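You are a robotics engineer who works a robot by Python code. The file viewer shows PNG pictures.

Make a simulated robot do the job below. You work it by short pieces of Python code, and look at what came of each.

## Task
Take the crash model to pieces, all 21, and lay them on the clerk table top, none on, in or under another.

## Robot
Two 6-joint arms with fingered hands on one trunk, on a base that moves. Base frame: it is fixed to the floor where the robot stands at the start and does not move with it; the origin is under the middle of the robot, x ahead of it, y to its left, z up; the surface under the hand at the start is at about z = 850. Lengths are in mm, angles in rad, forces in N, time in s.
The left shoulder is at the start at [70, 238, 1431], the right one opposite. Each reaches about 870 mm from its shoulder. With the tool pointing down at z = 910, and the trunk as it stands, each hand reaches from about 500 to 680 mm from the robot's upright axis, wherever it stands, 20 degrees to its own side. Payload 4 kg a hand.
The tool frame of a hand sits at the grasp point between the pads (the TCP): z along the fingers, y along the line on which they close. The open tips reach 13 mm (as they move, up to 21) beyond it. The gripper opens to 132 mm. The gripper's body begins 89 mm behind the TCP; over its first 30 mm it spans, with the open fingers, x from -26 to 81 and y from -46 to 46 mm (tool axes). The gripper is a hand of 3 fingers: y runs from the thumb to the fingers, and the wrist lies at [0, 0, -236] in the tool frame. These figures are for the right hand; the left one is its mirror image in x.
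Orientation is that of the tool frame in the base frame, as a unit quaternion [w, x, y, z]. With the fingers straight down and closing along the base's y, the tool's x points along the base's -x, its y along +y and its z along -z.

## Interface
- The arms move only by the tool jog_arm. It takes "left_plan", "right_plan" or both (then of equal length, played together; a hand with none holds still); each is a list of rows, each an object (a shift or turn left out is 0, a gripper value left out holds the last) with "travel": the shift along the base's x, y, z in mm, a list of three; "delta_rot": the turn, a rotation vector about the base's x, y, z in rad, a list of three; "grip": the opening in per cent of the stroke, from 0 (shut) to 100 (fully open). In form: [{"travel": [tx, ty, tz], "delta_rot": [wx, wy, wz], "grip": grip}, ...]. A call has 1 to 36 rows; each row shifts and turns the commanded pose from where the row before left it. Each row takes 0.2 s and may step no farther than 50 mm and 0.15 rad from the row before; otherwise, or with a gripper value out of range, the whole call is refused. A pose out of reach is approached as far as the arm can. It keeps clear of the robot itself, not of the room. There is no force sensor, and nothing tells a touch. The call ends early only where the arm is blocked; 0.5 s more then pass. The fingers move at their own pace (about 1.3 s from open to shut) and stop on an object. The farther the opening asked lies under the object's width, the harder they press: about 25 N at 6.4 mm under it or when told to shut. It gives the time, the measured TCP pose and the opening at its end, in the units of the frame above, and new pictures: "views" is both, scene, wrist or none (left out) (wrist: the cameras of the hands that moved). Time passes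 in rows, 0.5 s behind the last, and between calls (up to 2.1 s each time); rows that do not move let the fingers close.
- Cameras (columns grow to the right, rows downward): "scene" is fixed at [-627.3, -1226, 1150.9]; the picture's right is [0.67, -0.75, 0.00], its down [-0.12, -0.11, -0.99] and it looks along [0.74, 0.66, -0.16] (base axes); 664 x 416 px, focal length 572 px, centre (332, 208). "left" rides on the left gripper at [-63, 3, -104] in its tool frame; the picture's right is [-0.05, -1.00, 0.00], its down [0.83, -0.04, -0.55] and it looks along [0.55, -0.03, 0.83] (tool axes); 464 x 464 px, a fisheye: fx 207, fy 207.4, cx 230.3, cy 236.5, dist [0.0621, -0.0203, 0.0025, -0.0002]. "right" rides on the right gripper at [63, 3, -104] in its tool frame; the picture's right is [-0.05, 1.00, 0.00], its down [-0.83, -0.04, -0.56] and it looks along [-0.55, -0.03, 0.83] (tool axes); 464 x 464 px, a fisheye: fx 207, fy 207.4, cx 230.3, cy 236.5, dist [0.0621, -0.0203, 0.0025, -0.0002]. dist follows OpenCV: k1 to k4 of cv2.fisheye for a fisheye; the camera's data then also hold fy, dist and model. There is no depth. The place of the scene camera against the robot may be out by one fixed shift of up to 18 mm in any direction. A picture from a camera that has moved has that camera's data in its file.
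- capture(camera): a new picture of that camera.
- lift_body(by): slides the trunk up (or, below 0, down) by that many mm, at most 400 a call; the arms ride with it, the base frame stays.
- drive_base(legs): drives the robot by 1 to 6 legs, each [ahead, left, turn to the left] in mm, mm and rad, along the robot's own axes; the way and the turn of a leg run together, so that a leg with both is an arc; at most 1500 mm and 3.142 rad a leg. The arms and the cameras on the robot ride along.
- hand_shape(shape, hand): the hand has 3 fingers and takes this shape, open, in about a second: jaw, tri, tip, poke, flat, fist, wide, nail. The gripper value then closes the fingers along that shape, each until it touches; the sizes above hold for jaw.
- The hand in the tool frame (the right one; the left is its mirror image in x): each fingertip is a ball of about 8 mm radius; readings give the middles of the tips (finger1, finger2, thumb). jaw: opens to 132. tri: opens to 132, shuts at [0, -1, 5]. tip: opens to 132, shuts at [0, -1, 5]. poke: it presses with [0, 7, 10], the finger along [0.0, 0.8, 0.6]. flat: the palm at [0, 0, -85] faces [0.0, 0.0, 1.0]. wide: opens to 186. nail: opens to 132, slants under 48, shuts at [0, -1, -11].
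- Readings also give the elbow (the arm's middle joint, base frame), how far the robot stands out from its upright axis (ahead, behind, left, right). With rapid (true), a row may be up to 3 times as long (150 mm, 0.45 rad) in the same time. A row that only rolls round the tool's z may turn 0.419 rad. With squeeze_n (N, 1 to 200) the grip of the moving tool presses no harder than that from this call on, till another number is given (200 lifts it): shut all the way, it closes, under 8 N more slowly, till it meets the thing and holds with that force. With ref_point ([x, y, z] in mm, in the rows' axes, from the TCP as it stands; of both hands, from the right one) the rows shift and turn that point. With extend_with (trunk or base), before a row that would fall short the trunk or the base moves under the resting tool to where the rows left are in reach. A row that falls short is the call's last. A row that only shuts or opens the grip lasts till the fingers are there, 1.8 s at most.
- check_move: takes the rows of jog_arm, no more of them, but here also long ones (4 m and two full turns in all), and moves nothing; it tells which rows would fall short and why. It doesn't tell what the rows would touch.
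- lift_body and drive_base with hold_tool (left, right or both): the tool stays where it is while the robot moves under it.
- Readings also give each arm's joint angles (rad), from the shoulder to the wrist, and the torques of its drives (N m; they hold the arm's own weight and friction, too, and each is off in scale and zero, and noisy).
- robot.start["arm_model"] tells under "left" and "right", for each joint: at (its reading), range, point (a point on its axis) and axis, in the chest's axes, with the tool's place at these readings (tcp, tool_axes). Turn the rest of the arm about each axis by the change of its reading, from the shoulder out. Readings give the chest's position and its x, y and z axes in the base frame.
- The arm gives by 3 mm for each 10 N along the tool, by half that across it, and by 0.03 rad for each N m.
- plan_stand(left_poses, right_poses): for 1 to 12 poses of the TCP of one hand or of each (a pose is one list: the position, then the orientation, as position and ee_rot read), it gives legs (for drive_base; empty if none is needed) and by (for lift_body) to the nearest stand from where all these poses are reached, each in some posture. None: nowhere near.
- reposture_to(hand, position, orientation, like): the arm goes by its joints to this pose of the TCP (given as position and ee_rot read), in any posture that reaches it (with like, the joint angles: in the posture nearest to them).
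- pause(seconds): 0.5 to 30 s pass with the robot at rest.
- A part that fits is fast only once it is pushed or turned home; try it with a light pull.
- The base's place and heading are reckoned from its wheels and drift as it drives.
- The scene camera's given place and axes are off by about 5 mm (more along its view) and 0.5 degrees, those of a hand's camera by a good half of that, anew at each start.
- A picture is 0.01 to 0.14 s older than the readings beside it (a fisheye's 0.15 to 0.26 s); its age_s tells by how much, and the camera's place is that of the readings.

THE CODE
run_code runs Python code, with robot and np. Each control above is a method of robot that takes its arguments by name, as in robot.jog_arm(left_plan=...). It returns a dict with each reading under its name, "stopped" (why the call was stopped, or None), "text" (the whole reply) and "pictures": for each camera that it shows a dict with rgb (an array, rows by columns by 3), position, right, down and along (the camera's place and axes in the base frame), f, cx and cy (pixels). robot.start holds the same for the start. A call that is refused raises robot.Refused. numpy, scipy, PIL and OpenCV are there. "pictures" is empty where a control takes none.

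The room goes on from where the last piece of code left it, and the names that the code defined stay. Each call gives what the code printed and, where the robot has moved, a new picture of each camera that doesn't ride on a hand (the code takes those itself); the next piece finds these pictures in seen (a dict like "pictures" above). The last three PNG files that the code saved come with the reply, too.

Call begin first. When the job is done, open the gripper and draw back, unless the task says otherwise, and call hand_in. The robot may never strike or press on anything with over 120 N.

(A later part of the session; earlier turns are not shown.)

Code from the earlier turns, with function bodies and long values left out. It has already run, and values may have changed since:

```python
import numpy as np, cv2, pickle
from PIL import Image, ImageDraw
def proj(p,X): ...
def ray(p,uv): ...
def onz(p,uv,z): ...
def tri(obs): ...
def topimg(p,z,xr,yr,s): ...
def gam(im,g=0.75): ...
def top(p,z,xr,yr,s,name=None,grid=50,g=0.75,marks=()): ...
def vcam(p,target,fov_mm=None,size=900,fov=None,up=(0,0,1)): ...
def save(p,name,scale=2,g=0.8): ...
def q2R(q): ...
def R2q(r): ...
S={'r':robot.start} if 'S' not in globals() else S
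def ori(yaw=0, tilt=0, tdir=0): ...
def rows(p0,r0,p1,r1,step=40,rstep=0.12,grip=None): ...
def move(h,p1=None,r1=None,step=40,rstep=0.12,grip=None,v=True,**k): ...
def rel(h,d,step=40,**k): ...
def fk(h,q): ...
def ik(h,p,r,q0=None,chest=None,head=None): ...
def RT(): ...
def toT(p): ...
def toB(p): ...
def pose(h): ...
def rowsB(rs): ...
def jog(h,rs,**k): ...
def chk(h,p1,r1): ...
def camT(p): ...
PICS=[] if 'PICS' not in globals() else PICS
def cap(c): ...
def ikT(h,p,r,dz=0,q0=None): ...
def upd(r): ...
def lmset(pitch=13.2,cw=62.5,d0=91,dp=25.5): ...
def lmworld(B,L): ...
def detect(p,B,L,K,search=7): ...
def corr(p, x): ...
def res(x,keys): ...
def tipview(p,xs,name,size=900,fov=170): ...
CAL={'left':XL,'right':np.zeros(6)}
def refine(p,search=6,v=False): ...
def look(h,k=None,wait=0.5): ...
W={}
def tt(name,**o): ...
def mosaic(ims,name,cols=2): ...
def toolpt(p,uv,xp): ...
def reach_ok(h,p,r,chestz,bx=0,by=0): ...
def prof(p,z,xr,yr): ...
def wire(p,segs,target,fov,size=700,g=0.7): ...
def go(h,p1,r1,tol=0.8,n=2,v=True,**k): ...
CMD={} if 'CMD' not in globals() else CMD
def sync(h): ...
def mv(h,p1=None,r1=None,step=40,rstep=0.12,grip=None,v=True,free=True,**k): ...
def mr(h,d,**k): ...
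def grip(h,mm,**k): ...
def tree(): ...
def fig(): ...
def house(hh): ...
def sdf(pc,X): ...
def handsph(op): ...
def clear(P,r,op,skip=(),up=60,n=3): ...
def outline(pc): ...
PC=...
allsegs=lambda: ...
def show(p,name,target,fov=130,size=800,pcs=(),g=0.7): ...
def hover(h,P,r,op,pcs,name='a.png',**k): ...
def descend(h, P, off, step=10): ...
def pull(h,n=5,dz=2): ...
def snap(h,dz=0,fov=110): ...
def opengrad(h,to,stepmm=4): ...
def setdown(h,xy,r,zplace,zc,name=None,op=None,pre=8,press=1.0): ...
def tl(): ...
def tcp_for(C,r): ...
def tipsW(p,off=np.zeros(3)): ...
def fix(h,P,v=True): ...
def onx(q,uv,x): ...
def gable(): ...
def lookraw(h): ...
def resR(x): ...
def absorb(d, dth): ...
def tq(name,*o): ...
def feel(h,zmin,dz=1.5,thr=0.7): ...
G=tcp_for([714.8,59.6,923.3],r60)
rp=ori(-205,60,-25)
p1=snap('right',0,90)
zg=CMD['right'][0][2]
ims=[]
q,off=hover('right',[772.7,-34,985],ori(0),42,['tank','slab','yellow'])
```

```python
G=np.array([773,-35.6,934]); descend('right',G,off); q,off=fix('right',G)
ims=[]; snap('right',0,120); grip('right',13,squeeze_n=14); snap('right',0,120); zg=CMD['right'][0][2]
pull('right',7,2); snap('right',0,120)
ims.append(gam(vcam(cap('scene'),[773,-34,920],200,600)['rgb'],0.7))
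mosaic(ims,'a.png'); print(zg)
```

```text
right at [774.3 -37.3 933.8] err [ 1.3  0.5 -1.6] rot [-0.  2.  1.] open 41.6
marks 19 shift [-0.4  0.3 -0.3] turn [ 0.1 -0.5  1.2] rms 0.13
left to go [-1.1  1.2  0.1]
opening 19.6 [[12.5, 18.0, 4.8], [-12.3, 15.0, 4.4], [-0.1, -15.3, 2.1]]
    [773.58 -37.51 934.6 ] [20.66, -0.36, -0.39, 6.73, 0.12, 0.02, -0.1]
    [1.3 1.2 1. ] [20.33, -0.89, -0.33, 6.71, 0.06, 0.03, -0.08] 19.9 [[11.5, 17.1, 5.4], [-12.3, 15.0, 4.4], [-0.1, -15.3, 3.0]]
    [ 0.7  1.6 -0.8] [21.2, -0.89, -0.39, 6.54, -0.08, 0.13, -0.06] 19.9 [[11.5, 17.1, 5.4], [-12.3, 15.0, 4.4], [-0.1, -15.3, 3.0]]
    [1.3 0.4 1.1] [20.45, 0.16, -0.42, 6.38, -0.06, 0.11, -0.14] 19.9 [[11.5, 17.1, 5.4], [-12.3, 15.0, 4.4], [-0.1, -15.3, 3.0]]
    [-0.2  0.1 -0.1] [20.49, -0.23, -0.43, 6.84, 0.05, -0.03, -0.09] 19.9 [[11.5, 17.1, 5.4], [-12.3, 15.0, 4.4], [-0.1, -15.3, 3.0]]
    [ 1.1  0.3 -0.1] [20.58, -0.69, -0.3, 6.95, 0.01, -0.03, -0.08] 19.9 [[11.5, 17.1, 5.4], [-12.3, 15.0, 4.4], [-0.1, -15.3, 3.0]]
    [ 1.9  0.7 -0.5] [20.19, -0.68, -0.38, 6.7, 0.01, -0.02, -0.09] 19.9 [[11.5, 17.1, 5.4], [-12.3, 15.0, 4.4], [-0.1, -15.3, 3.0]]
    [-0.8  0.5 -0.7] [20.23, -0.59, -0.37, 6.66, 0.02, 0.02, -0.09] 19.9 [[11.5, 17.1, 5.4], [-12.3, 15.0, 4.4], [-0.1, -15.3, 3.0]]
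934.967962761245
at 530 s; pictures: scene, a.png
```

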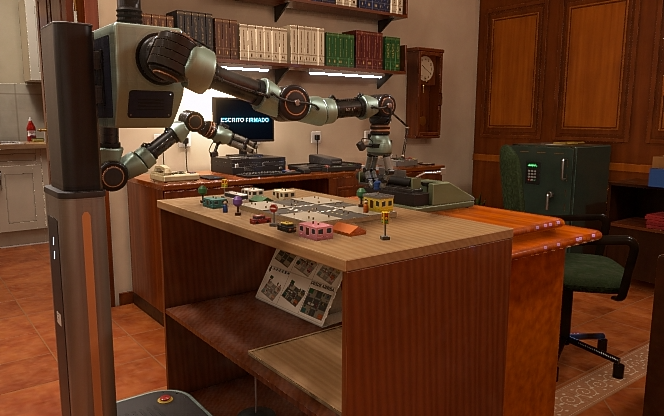

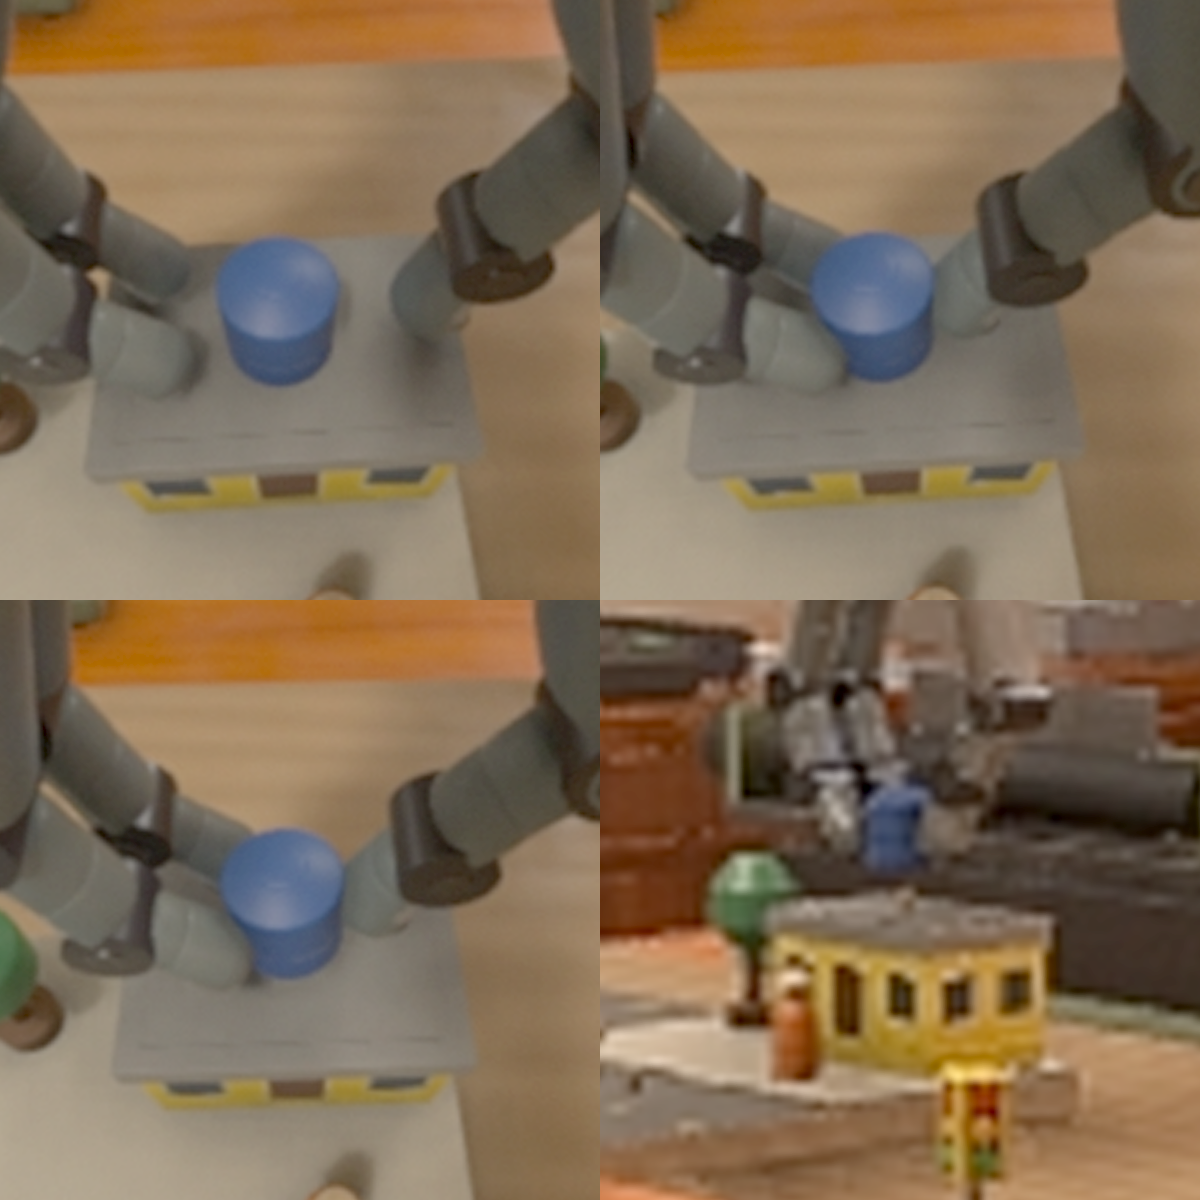

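```python
print(ikT('right',[635,-315,867],ori(0)),ikT('right',[635,-315,930],ori(0)),clear([635,-315,867],ori(0),42,skip=['tank']))
mr('right',[0,0,12],step=8,v=False); mv('right',[730,-150,960],step=25,v=False); mv('right',[660,-290,940],step=25,v=False)
mv('right',[635,-315,930],step=25,v=False); mv('right',[635,-315,874],step=12)
feel('right',865,thr=0.6)
ims=[]; snap('right',0,100); opengrad('right',42); snap('right',0,100)
mr('right',[0,0,65],step=15); PC['tank']['at']=[635,-313,848,0]
r5=ori(0,5,0); G=tcp_for([773,47,909.6],r5); print(clear(G,r5,46,skip=['treeB']),ikT('right',G,r5))
mv('right',[720,-160,970],r5,grip=46/1.32,v=False)
q,off=hover('right',G+[0,0,52],r5,46,['treeB'],name='b.png')
mosaic(ims,'a.png')
```

```text
(array([ 0.75,  0.61,  0.  ,  0.77,  0.43, -1.61, -1.99]), 0.0, array([ 351., -174., 1119.])) (array([ 0.76,  0.65,  0.  ,  0.92,  0.47, -1.78, -1.95]), 0.0, array([ 348., -185., 1128.])) [(37.8, 'tlB'), (79.5, 'oroof'), (159.9, 'pink')]
right at [ 635.1 -315.8  874.9] err [ 0.1 -0.8  0.9] rot [ 1. -0.  0.] open 18.5
    872.8 873.2 [14.9, 6.28, -0.38, 5.92, -0.03, 0.11, -0.12]
    871.3 871.6 [14.43, 6.3, -0.39, 6.11, 0.06, 0.12, -0.07]
    869.8 870.8 [15.25, 6.34, -0.35, 6.01, -0.07, 0.11, -0.11]
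    868.3 868.7 [14.98, 6.25, -0.37, 5.88, -0.06, 0.11, -0.13]
    866.8 866.3 [14.95, 6.33, -0.37, 5.9, -0.06, 0.12, -0.12]
    865.3 865.6 [13.77, 6.58, -0.37, 5.9, 0.15, -0.14, -0.06]
opened 42.5
right at [ 634.  -314.7  930.5] err [-1.1  0.5  0.2] rot [-1. -0.  0.] open 42.8
[(-0.7, 'slab'), (2.7, 'yellow'), (35.5, 'board')] (array([ 1.  , -0.07,  0.  ,  0.68, -0.04, -1.59, -1.52]), 0.0, array([ 435.,   29., 1146.]))
right at [771.7  47.1 966. ] err [-0.9  0.1 -0.2] rot [0. 1. 2.] open 46.3
marks 23 shift [-1.6  0.8 -1.1] turn [ 2.2 -0.5 -0.2] rms 0.18
TCP offset [-1.6  1.  -1.1]
at 548 s; pictures: scene, b.png, a.png
```

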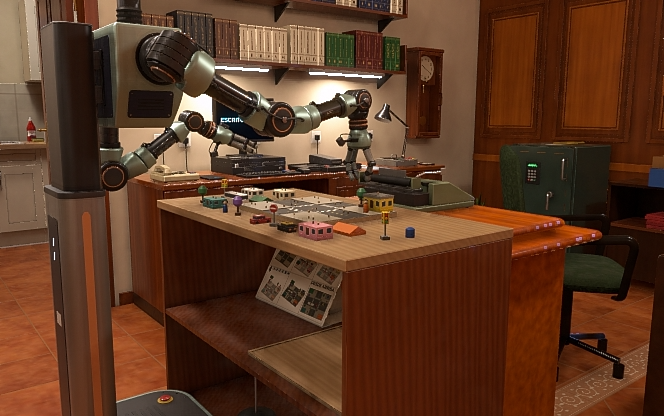

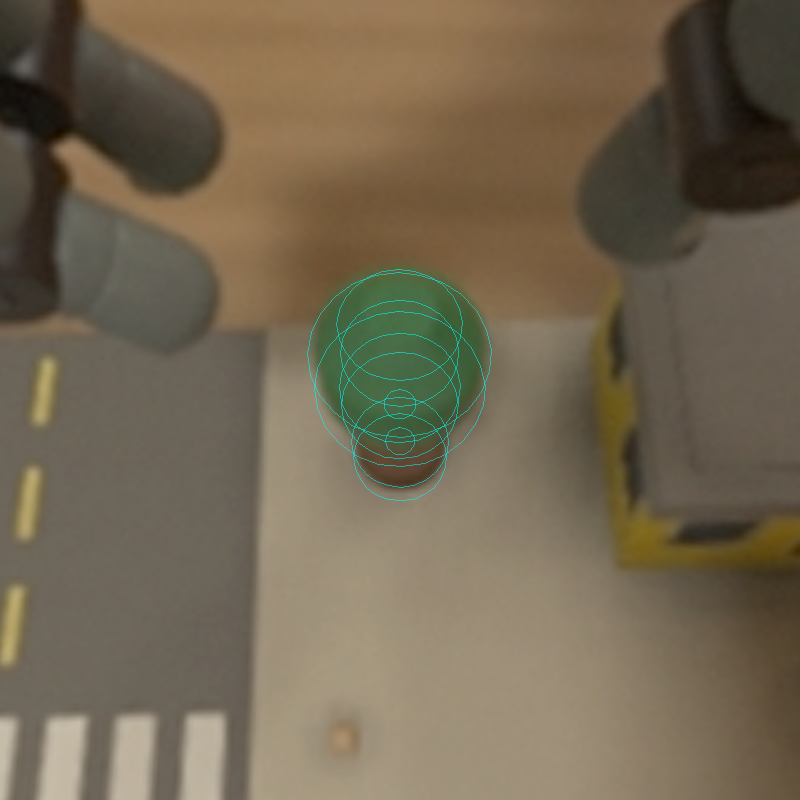

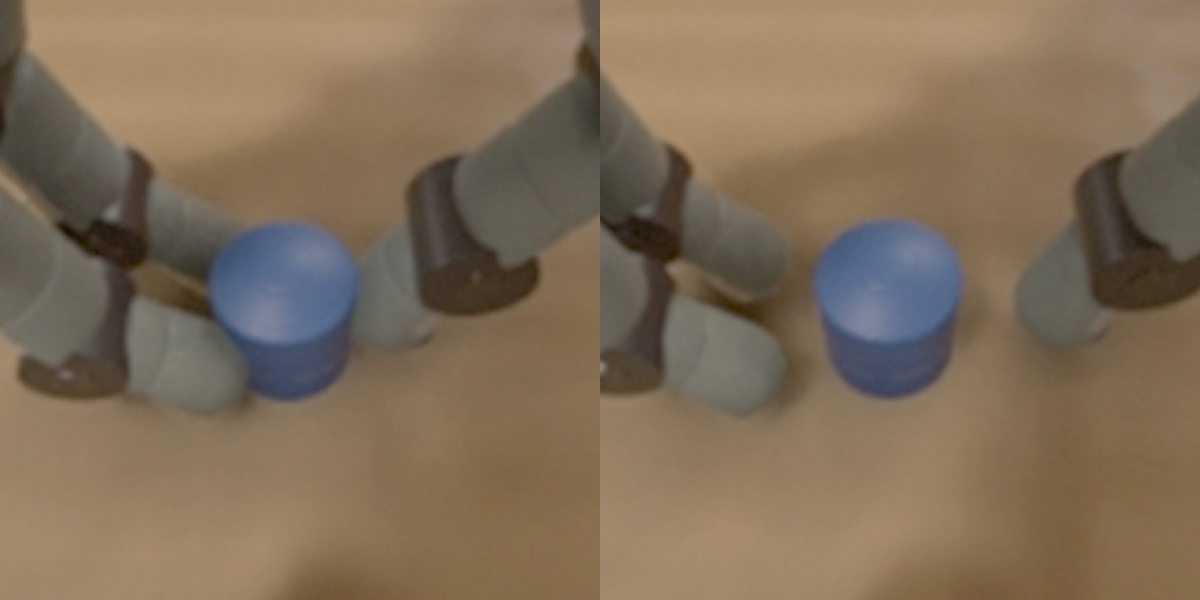

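```python
PC['treeB']['at']=[774,48,867,0]
rt=ori(-90,4,0); G=tcp_for([773,48,910],rt); print(clear(G,rt,48,skip=['treeB']),ikT('right',G,rt))
q,off=hover('right',G+[0,0,50],rt,48,['treeB'],name='b.png',rstep=0.14)
```

```text
[(21.4, 'slab'), (23.4, 'yellow'), (34.7, 'board')] (array([ 1.03, -0.06,  0.  ,  0.62, -0.04, -1.58,  0.05]), 0.0, array([ 440.,   30., 1154.]))
right at [772.2  49.1 963.1] err [-0.5  1.1 -1.5] rot [-2.  4. -2.] open 48.8
marks 33 shift [-0.4  0.8 -1.2] turn [-0.3 -1.3  2.4] rms 0.2
TCP offset [-0.1  0.8 -1.1]
at 551 s; pictures: scene, b.png
```

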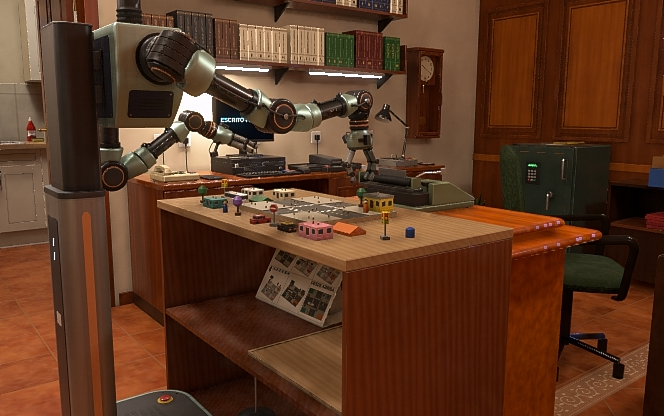

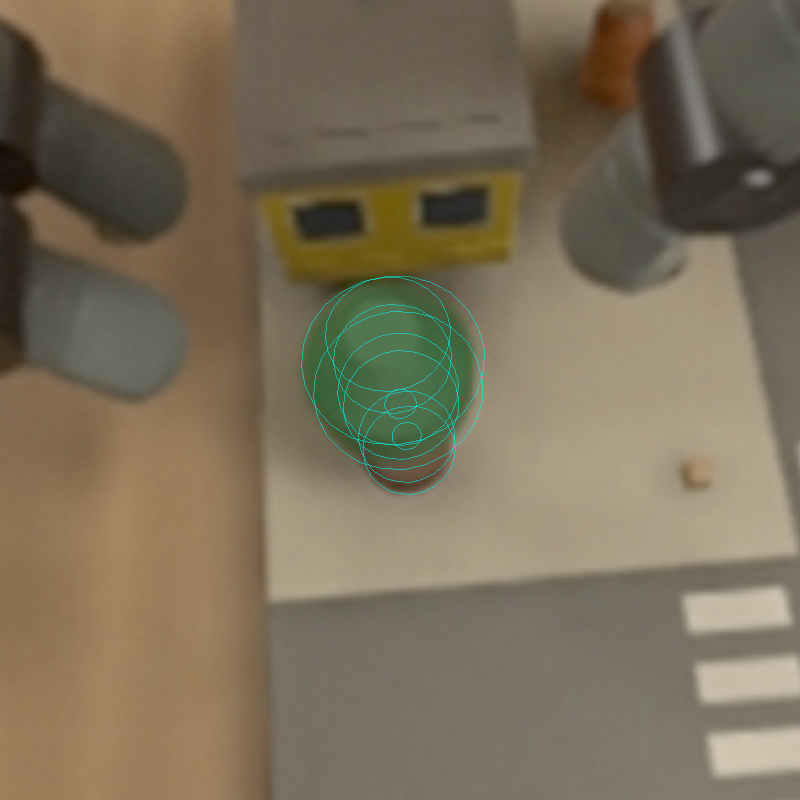

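```python
G=tcp_for([773.6,48,909.6],rt); descend('right',G,off); q,off=fix('right',G)
ims=[]; snap('right',0,100); grip('right',19,squeeze_n=10); snap('right',0,100); zg=CMD['right'][0][2]
pull('right',6,2); snap('right',0,100)
ims.append(gam(vcam(cap('scene'),[773,48,910],200,600)['rgb'],0.7))
mosaic(ims,'a.png'); print(zg)
```

```text
right at [773.7  46.6 917.1] err [-0.4 -0.1  1.1] rot [-1.  2.  1.] open 48.8
marks 21 shift [-1.4  1.8 -0.4] turn [-0.9  0.7  2.2] rms 0.29
left to go [ 0.9 -0.3 -2.6]
opening 23.8 [[11.8, 19.9, 5.1], [-12.2, 17.6, 4.7], [0.5, -20.1, 4.7]]
    [774.17  46.85 914.  ] [20.1, -1.55, -0.39, 6.81, 0.03, 0.21, -0.09]
    [-0.9  0.3  0.2] [20.69, -1.64, -0.45, 6.88, 0.06, 0.28, -0.09] 23.7 [[11.8, 19.9, 5.1], [-12.2, 17.6, 4.7], [0.5, -20.1, 4.7]]
    [-0.  -0.  -0.1] [20.74, -1.66, -0.41, 6.99, 0.07, 0.24, -0.1] 23.7 [[11.8, 19.9, 5.1], [-12.2, 17.6, 4.7], [0.5, -20.1, 4.7]]
    [0.3 0.1 1.6] [20.77, -1.7, -0.36, 7.06, 0.06, 0.23, -0.1] 23.7 [[11.8, 19.9, 5.1], [-12.2, 17.6, 4.7], [0.5, -20.1, 4.7]]
    [-0.6  0.7  0.5] [19.8, -1.18, -0.39, 7.04, 0.07, 0.07, -0.14] 23.7 [[11.8, 19.9, 5.1], [-12.2, 17.6, 4.7], [0.5, -20.1, 4.7]]
    [-0.2  2.   0.4] [20.8, -1.89, -0.45, 6.62, -0.06, 0.08, -0.06] 23.7 [[11.8, 19.9, 5.1], [-12.2, 17.6, 4.7], [0.5, -20.1, 4.7]]
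    [-1.1  0.7 -0.3] [19.99, -1.29, -0.38, 6.96, 0.02, 0.13, -0.09] 23.7 [[11.8, 19.9, 5.1], [-12.2, 17.6, 4.7], [0.5, -20.1, 4.7]]
914.2561528463414
at 560 s; pictures: scene, a.png
```

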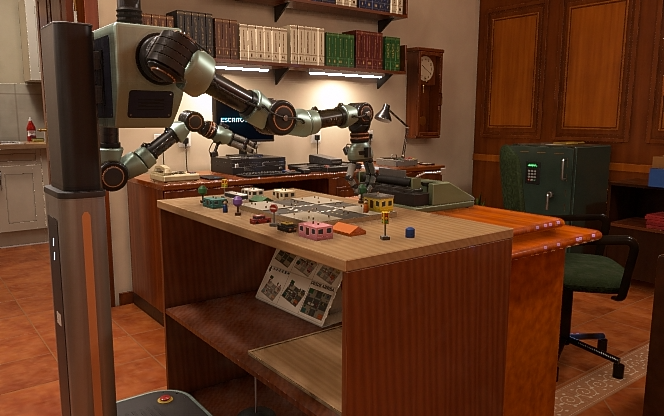

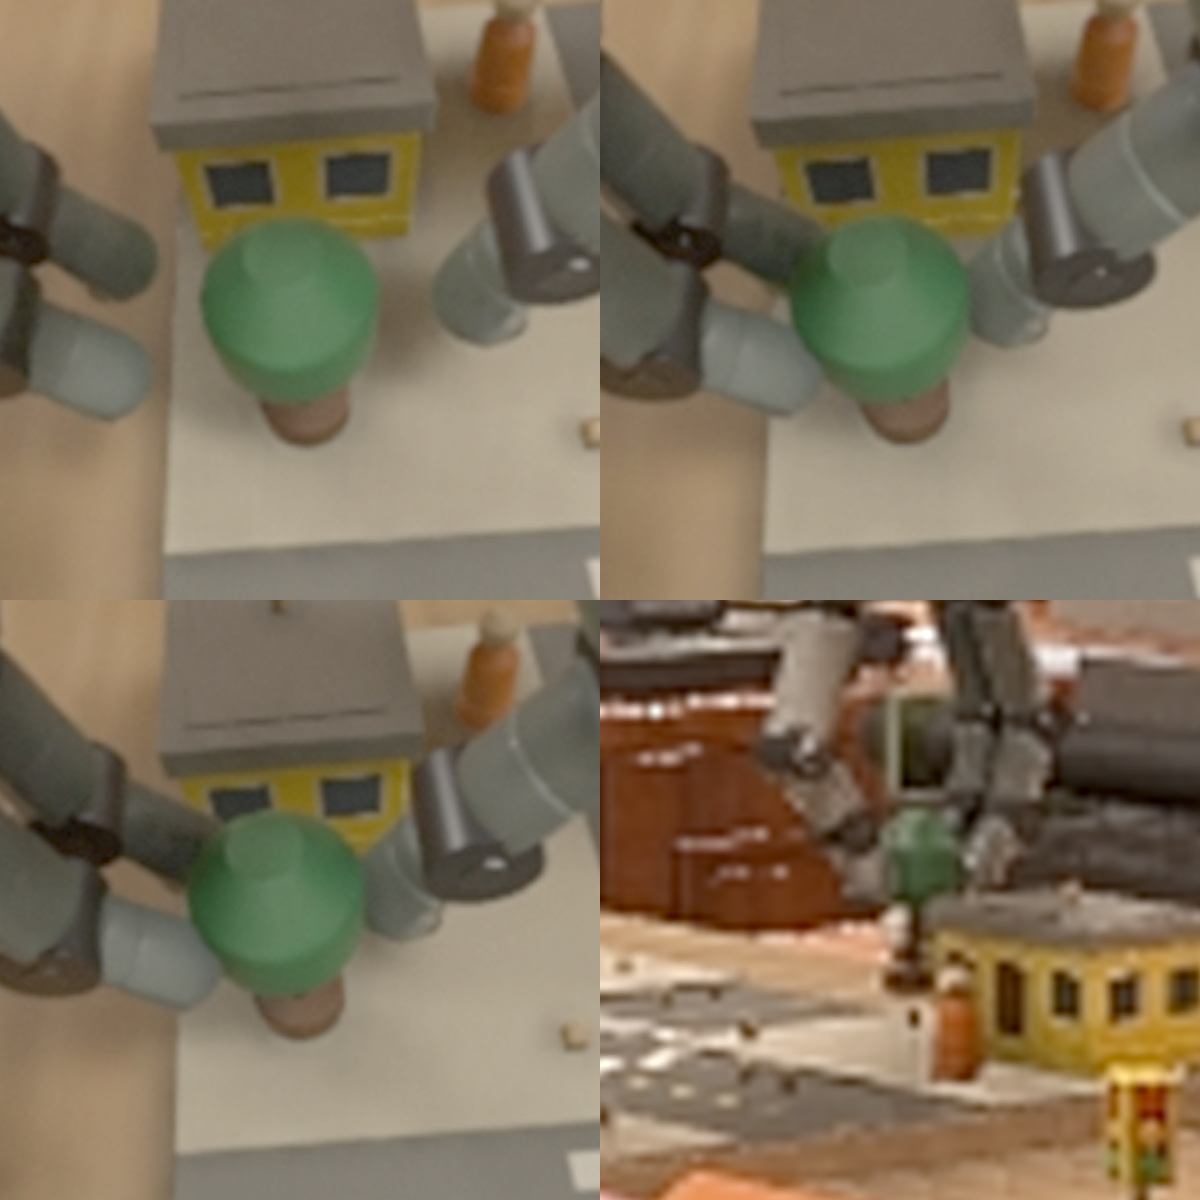

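```python
print(ikT('right',[700,-290,895],rt),ikT('right',[700,-290,985],rt),clear([700,-290,895],rt,50,skip=['treeB']))
mr('right',[0,0,65],step=12,v=False); mv('right',[740,-130,991],step=25,v=False)
setdown('right',[700,-288],rt,zg-19.5,985,press=1)
ims=[]; snap('right',0,100); opengrad('right',52); snap('right',0,100)
mr('right',[0,0,75],step=15); PC['treeB']['at']=[700,-288,848,0]
r4=ori(0,3,0); G=tcp_for([773,-34.3,912.5],r4); print(clear(G,r4,98,skip=['slab']),ikT('right',G,r4))
mv('right',[735,-150,975],r4,grip=98/1.32,v=False,rstep=0.14)
q,off=hover('right',G+[0,0,45],r4,98,['slab'],name='b.png')
mosaic(ims,'a.png')
```

```text
(array([ 1.02,  0.51,  0.  ,  0.46,  0.29, -1.48, -0.45]), 0.0, array([ 404., -146., 1170.])) (array([ 1.02,  0.55,  0.  ,  0.72,  0.31, -1.74, -0.41]), 0.0, array([ 399., -158., 1175.])) [(25.1, 'tank'), (64.2, 'tlB'), (119.8, 'oroof')]
right at [ 699.8 -286.9  900.7] err [-0.2  1.1 -2.1] rot [-0.  3.  1.] open 23.4
    [16.85, 4.56, -0.44, 6.69, 0.12, 0.04, -0.06] 23.4
right at [ 701.  -287.1  895.2] err [1.1 0.6 1.4] rot [-1. -2.  0.] open 23.7
    [15.46, 3.31, -0.42, 5.1, 0.1, 0.17, -0.11] 23.7
opened 51.3
right at [ 699.4 -286.8  968.8] err [-0.5  0.9  0. ] rot [-0.  2.  3.] open 51.8
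[(9.6, 'yellow'), (38.8, 'board'), (61.0, 'orange')] (array([ 1.06,  0.07,  0.  ,  0.58,  0.04, -1.59, -1.63]), 0.0, array([ 444.,  -15., 1161.]))
right at [774.4 -35.2 963.5] err [ 1.6 -0.9  1.4] rot [ 7. -1. -6.] open 97.1
marks 21 shift [-1.5  0.6 -0.2] turn [ 0.2 -0.6  1.4] rms 0.12
TCP offset [-1.5  0.7 -0.2]
at 578 s; pictures: scene, b.png, a.png
```

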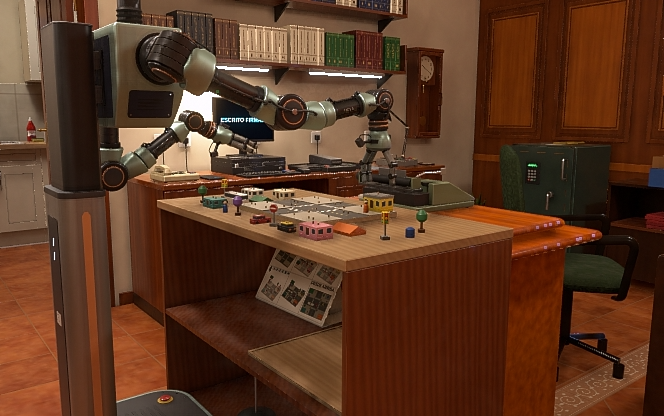

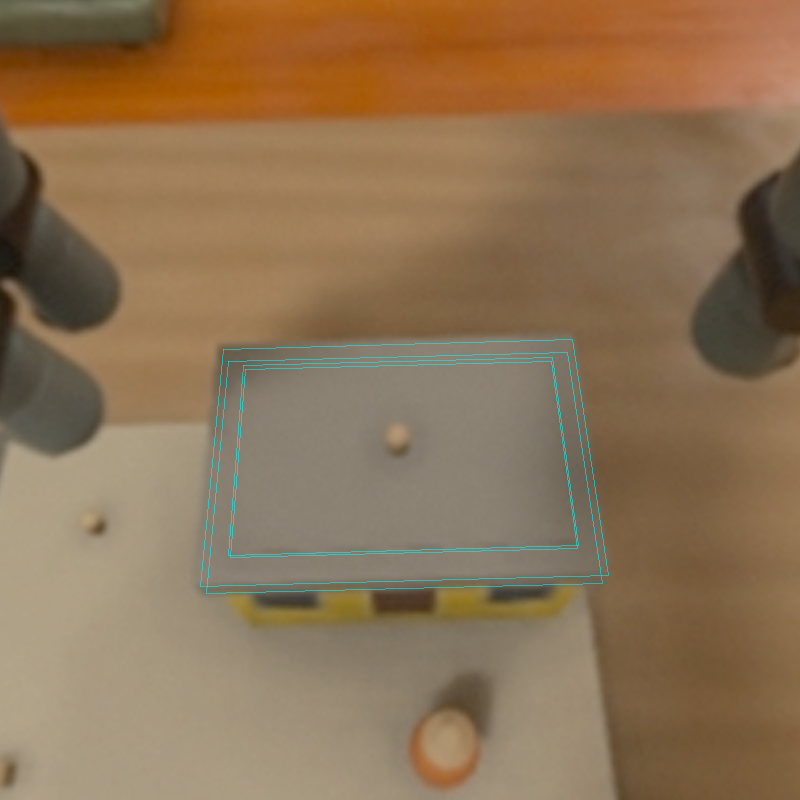

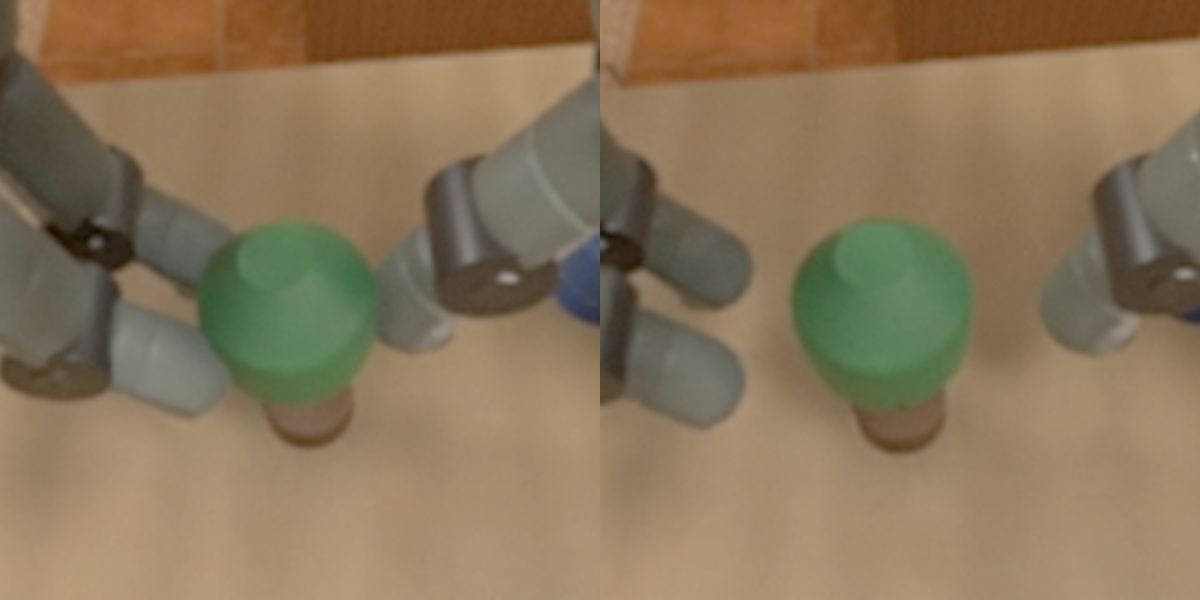

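```python
cands=[p for p in PICS if p['hand']=='right' and np.linalg.norm(p['tcp'][0]-[774,47,920])<9]
print([(p['id'],np.round(p['tcp'][0])) for p in cands])
p=corr(cands[0],CAL['right']); q1,x=refine(p,v=True)
def wallimg(p,y,xr,zr,s):
    X,Z=np.meshgrid(np.arange(xr[1],xr[0],-1/s),np.arange(zr[1],zr[0],-1/s))
    uv=proj(p,np.stack([X,np.full_like(X,y),Z],-1)).astype(np.float32)
    im=Image.fromarray(gam(cv2.remap(p['rgb'],uv[...,0],uv[...,1],cv2.INTER_CUBIC),0.7)); d=ImageDraw.Draw(im,'RGBA')
    for z in range(int(zr[0]),int(zr[1]),2):
        v=(zr[1]-z)*s; d.line([(0,v),(40,v)],fill=(0,255,255,200)); d.line([(im.width/2-10,v),(im.width/2+10,v)],fill=(0,255,255,200)); d.text((44,v-5),str(z),fill=(255,255,0))
    for x in (745.3,800.7): d.line([((xr[1]-x)*s,0),((xr[1]-x)*s,im.height)],fill=(0,255,255,100))
    return im
mosaic([wallimg(q1,6.3,(735,810),(890,926),10),wallimg(W['c'],6.3,(735,810),(890,926),10),wallimg(W['e'],6.3,(735,810),(890,926),10),wallimg(W['b'],6.3,(735,810),(890,926),10)],'a.png')
```

```text
[(159, array([774.,  47., 917.])), (160, array([774.,  47., 914.])), (161, array([774.,  47., 914.])), (162, array([774.,  47., 926.]))]
marks 21 shift [-1.4  1.8 -0.4] turn [-0.9  0.7  2.2] rms 0.29
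at 578 s; pictures: a.png
```

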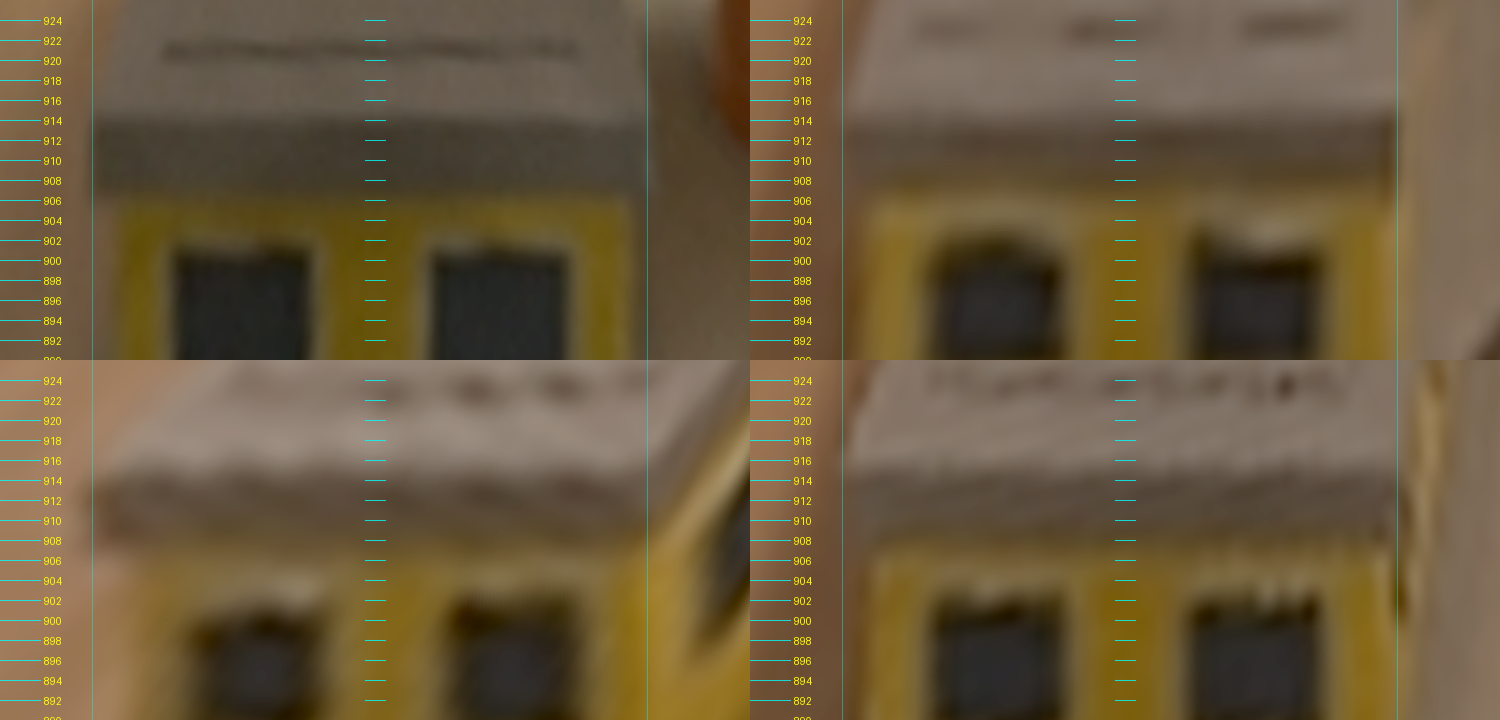

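```python
G=tcp_for([773,-34.2,911.3],r4); descend('right',G,off); q,off=fix('right',G); q,off=fix('right',G)
ims=[]; snap('right',0,150); grip('right',74.5,squeeze_n=20); p1=snap('right',0,150); zg=CMD['right'][0][2]; print(tipsW(p1,off))
pull('right',7,2); snap('right',0,150)
ims.append(gam(vcam(cap('scene'),[773,-34,910],200,600)['rgb'],0.7))
mosaic(ims,'a.png'); print(zg)
```

```text
right at [772.8 -35.6 916. ] err [-0.4 -1.4  0.3] rot [ 4. -1. -3.] open 97.1
marks 16 shift [-1.6  1.2 -1.2] turn [ 0.4 -0.9  1.9] rms 0.14
left to go [ 1.6 -0.1  1. ]
marks 15 shift [-1.5  1.3 -1.3] turn [ 0.1 -0.6  1.1] rms 0.14
left to go [-0.5 -1.4  0.1]
opening 76.3 [[11.8, 47.8, 5.2], [-12.4, 47.1, 5.2], [0.3, -46.7, 3.6]]
[[762.21  15.01 910.21]
 [786.37  14.15 911.46]
 [773.04 -79.57 911.92]]
    [774.89 -34.31 917.  ] [20.06, 0.18, -0.37, 6.36, -0.11, 0.17, -0.1]
    [ 0.9  1.5 -1.7] [20.49, 0.59, -0.36, 7.23, -0.08, 0.17, -0.11] 77.2 [[11.8, 47.8, 5.2], [-12.4, 47.1, 5.2], [0.3, -46.7, 3.6]]
    [-0.6  0.4 -1.8] [20.87, 0.55, -0.41, 6.73, 0.02, 0.22, -0.13] 77.7 [[11.8, 47.8, 5.2], [-12.4, 47.1, 5.2], [0.3, -46.7, 3.6]]
    [ 0.8  1.4 -1.5] [20.99, -0.46, -0.46, 6.56, -0.05, 0.14, -0.07] 77.7 [[11.8, 47.8, 5.2], [-12.4, 47.1, 5.2], [0.3, -46.7, 3.6]]
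    [ 0.3 -0.6 -0.8] [20.7, 0.2, -0.35, 6.48, -0.01, 0.11, -0.08] 77.7 [[11.8, 47.8, 5.2], [-12.4, 47.1, 5.2], [0.3, -46.7, 3.6]]
    [ 1.8  1.4 -0.8] [19.98, -0.52, -0.37, 6.89, -0.05, 0.04, -0.07] 77.7 [[11.8, 47.8, 5.2], [-12.4, 47.1, 5.2], [0.3, -46.7, 3.6]]
    [ 0.4  1.2 -1.2] [20.52, 0.18, -0.37, 7.02, 0.1, 0.03, -0.09] 77.7 [[11.8, 47.8, 5.2], [-12.4, 47.1, 5.2], [0.3, -46.7, 3.6]]
    [ 2.4  1.3 -0.3] [20.55, -0.64, -0.36, 6.51, -0.06, 0.1, -0.06] 77.7 [[11.8, 47.8, 5.2], [-12.4, 47.1, 5.2], [0.3, -46.7, 3.6]]
916.675770050789
at 588 s; pictures: scene, a.png
```

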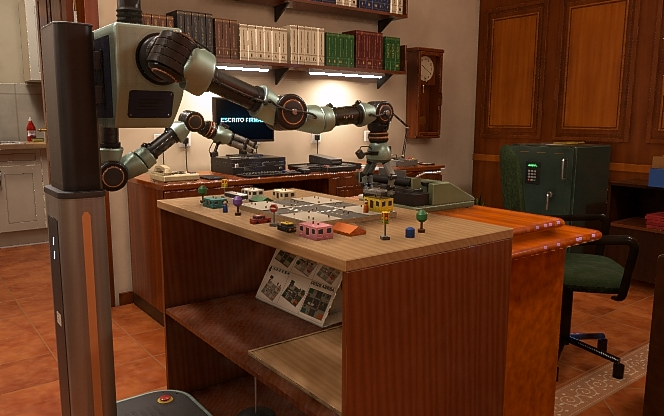

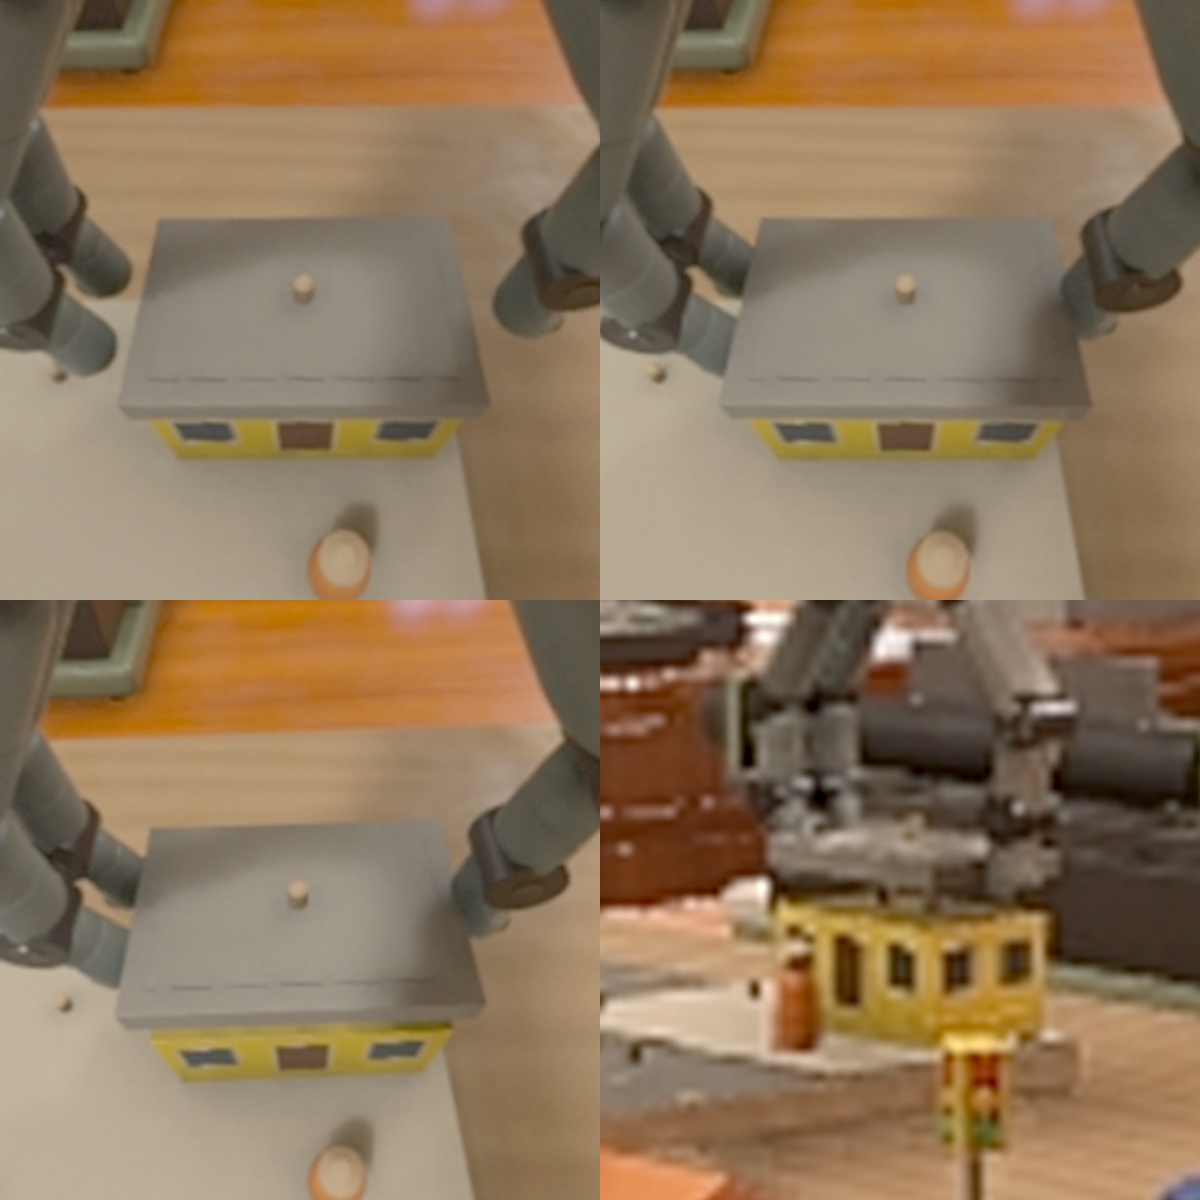

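```python
print(clear([630,-165,865],r4,98,skip=['slab']),ikT('right',[630,-165,920],r4))
mr('right',[0,0,18],step=6,v=False); mv('right',[740,-160,948],step=20,v=False); mv('right',[630,-165,915],step=20,v=False)
mv('right',[630,-165,870],step=10)
feel('right',863,thr=0.6)
ims=[]; snap('right',0,170); mr('right',[0,0,1],free=False,v=False); opengrad('right',98); snap('right',0,170)
mr('right',[0,0,55],step=15); PC['slab']['at']=[630,-165,848,0]
r8=ori(0,8,0); G=tcp_for([773,-34.3,888],r8); print(clear(G,r8,96,skip=['yellow']),ikT('right',G,r8))
mv('right',[730,-150,955],r8,v=False)
q,off=hover('right',G+[0,0,58],r8,96,['yellow'],name='b.png')
mosaic(ims,'a.png')
```

```text
[(17.9, 'board'), (48.4, 'oroof'), (69.4, 'tank')] (array([ 0.52,  0.46,  0.  ,  1.44,  0.44, -1.92, -1.63]), 0.0, array([ 318., -134., 1058.]))
right at [ 631.1 -166.   870.9] err [ 1.1 -1.   0.9] rot [ 1.  1. -1.] open 77.7
    868.8 868.0 [13.23, 5.24, -0.39, 6.19, 0.1, 0.19, -0.12]
    867.3 866.3 [13.88, 4.26, -0.4, 6.01, -0.03, 0.16, -0.14]
    865.8 865.5 [13.27, 4.37, -0.36, 6.14, -0.03, 0.15, -0.12]
    864.3 865.2 [12.98, 4.08, -0.28, 5.3, 0.08, 0.32, -0.12]
opened 96.9
right at [ 628.3 -162.5  919.3] err [-2.1  2.8 -1. ] rot [-1.  0. -1.] open 97.2
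[(13.2, 'board'), (57.0, 'orange'), (116.3, 'slab')] (array([ 0.92,  0.08,  0.  ,  0.76,  0.05, -1.54, -1.63]), 0.0, array([ 424.,  -15., 1122.]))
right at [772.6 -34.  951.7] err [0.2 0.3 1.1] rot [-7.  0.  1.] open 97.2
marks 18 shift [-0.2  1.3 -0.4] turn [ 0.6 -0.8  1.4] rms 0.14
TCP offset [-0.1  1.5 -0.3]
at 603 s; pictures: scene, b.png, a.png
```

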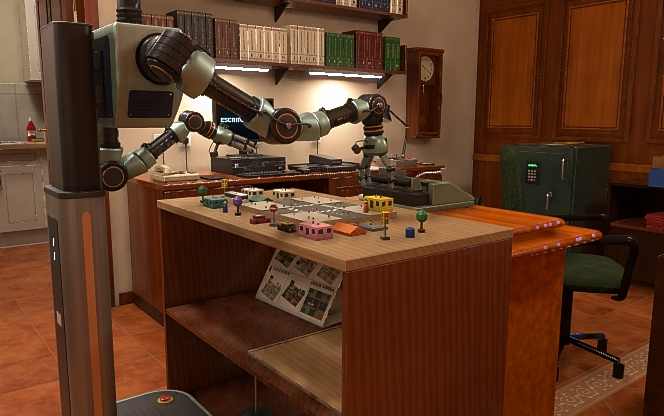

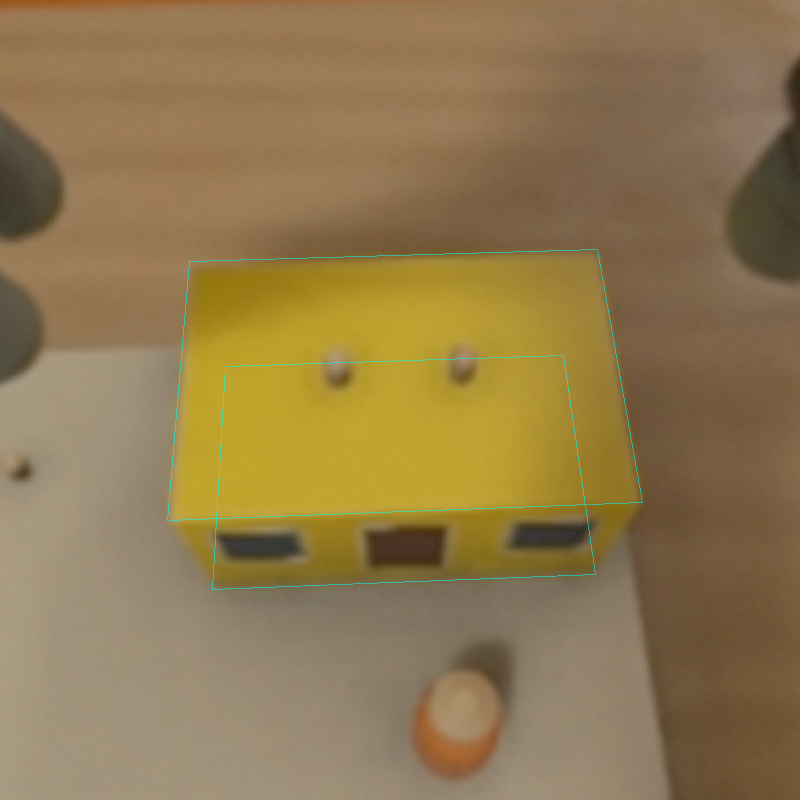

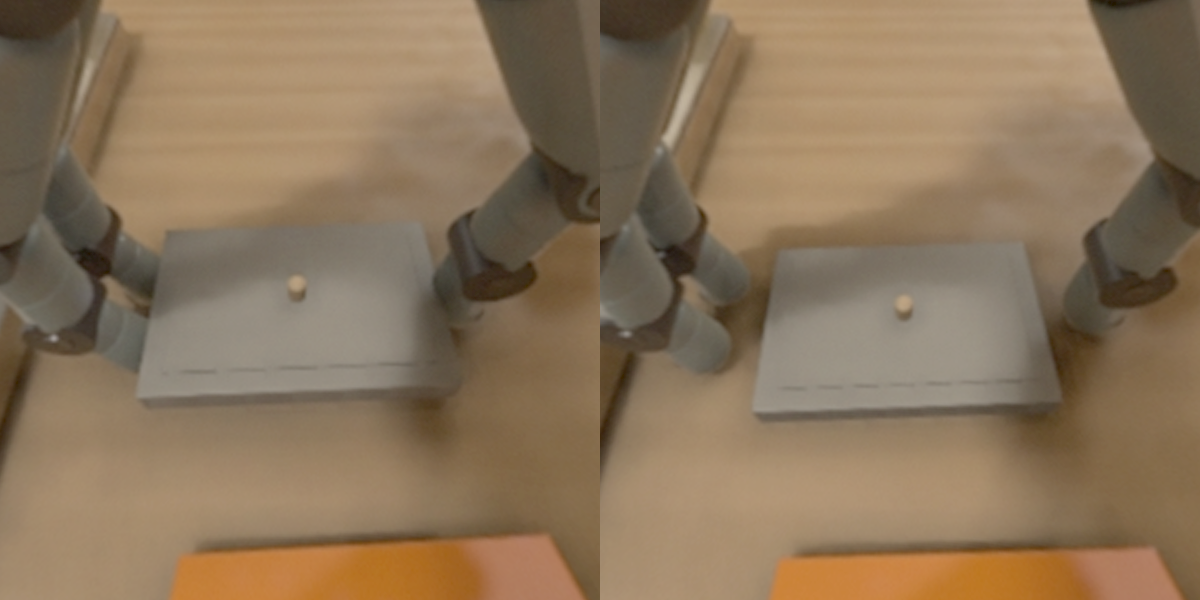

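```python
descend('right',G,off); q,off=fix('right',G)
ims=[]; grip('right',71,squeeze_n=24); snap('right',-10,160); zg=CMD['right'][0][2]
pull('right',7,2); snap('right',-10,160)
mosaic(ims,'a.png'); print(zg)
print(ikT('right',[725,-168,873],r8),clear([725,-168,873],r8,96,skip=['yellow']))
```

```text
right at [772.9 -37.3 891.8] err [ 0.5 -1.5 -0.5] rot [-4.  2.  0.] open 97.2
marks 6 shift [0.3 0.1 0.2] turn [ 0.3 -0.4  5.4] rms 0.11
left to go [-1.2  2.3  0.2]
opening 72.3 [[12.4, 45.0, 5.5], [-11.2, 45.0, 4.3], [0.1, -44.9, 3.7]]
    [772.13 -34.23 892.6 ] [19.21, -0.04, -0.36, 6.81, 0.04, 0.22, -0.1]
    [-0.1  0.4 -1.8] [19.77, 0.59, -0.37, 7.25, -0.11, 0.23, -0.1] 73.0 [[12.4, 45.0, 5.5], [-11.2, 45.0, 4.3], [0.2, -46.4, 4.3]]
    [ 0.1  0.2 -0.6] [20.45, 0.58, -0.37, 7.0, -0.1, 0.31, -0.09] 72.9 [[12.4, 45.0, 5.5], [-12.0, 44.2, 4.7], [0.2, -46.4, 4.3]]
    [ 0.1 -0.4 -0.4] [19.99, 0.66, -0.38, 7.36, -0.11, 0.16, -0.1] 73.1 [[12.4, 45.0, 5.5], [-11.8, 45.3, 5.1], [0.2, -46.4, 4.3]]
    [-0.1 -1.  -0.2] [20.65, -0.44, -0.44, 7.08, -0.08, 0.35, -0.08] 73.1 [[12.4, 45.0, 5.5], [-11.8, 45.3, 5.1], [0.2, -46.4, 4.3]]
    [ 1.  -0.6 -0.5] [20.14, 0.36, -0.39, 7.43, 0.06, 0.12, -0.11] 73.1 [[12.4, 45.0, 5.5], [-11.8, 45.3, 5.1], [0.2, -46.4, 4.3]]
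    [ 0.8  1.3 -1.2] [20.41, 0.04, -0.39, 6.89, 0.07, 0.17, -0.13] 73.1 [[12.4, 45.0, 5.5], [-11.8, 45.3, 5.1], [0.2, -46.4, 4.3]]
    [-0.1 -0.2 -0. ] [19.69, 0.34, -0.4, 7.22, 0.05, 0.18, -0.1] 73.1 [[12.4, 45.0, 5.5], [-11.8, 45.3, 5.1], [0.2, -46.4, 4.3]]
892.3436204594025
(array([ 0.78,  0.34,  0.  ,  0.89,  0.27, -1.56, -1.78]), 0.0, array([ 384.,  -95., 1097.])) [(22.8, 'board'), (39.6, 'treeB'), (50.2, 'slab')]
at 612 s; pictures: scene, a.png
```

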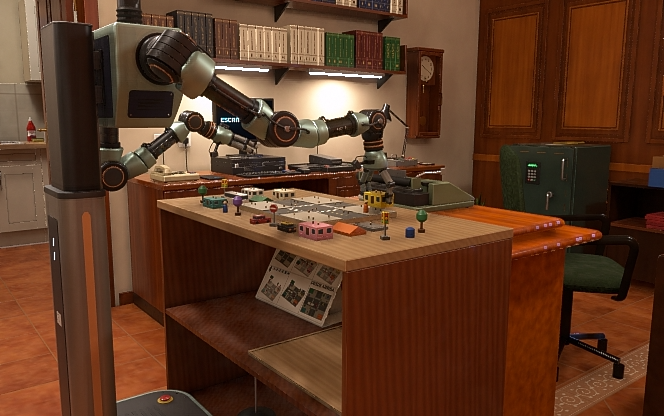

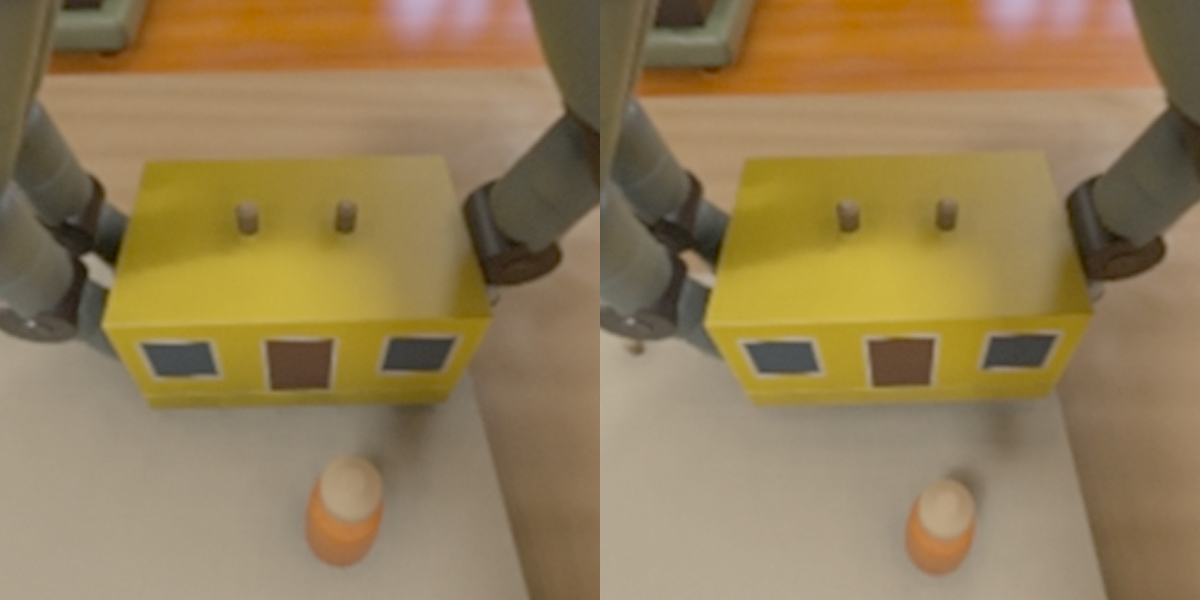

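```python
mr('right',[0,0,42],step=10,v=False); mv('right',[755,-160,948],step=25,v=False)
setdown('right',[727,-166],r8,zg-19.5,945,press=0.7)
ims=[]; snap('right',0,170); opengrad('right',96); snap('right',0,170)
mr('right',[0,0,75],step=15); PC['yellow']['at']=[727,-166,848,0]
PC['orange']['at']=[716.8,-42,867,0]
q,off=hover('right',[716.8,-44,940],ori(0),32,['orange'],name='b.png',step=25)
mosaic(ims,'a.png')
for P in ([620,-255,866],[600,-245,866]): print(clear(P,ori(-90),32,skip=['orange']),clear(P,ori(0),32,skip=['orange']),ikT('right',P,ori(0)))
```

```text
right at [ 726.8 -167.1  880.3] err [-0.2 -1.1 -0.5] rot [ 2. -3.  2.] open 73.1
    [18.13, 2.9, -0.42, 6.8, -0.05, 0.3, -0.14] 73.1
right at [ 727.9 -166.   873.5] err [1.  0.3 1.4] rot [-1. -3.  1.] open 73.0
    [16.9, 2.61, -0.42, 6.24, -0.01, 0.11, -0.08] 73.0
opened 92.9
right at [ 724.3 -165.6  946.5] err [-2.6  0.8 -0.6] rot [-1. -3.  1.] open 92.9
right at [717.9 -42.8 941.7] err [1.1 1.2 1.7] rot [ 4.  4. -2.] open 35.2
marks 25 shift [-2.7  0.9 -0.2] turn [ 0.2 -0.9  0.2] rms 0.13
TCP offset [-2.6  1.  -0.1]
[(16.2, 'treeB'), (22.7, 'tlB'), (27.2, 'tank')] [(13.2, 'tank'), (17.8, 'slab'), (34.6, 'tlB')] (array([ 0.56,  0.57,  0.  ,  1.11,  0.48, -1.73, -1.82]), 0.0, array([ 317., -164., 1079.]))
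[(19.8, 'slab'), (22.2, 'oroof'), (30.5, 'tlB')] [(8.4, 'slab'), (13.2, 'oroof'), (14.4, 'tlB')] (array([ 0.46,  0.6 ,  0.  ,  1.25,  0.54, -1.76, -1.75]), 0.0, array([ 293., -173., 1068.]))
at 625 s; pictures: scene, b.png, a.png
```

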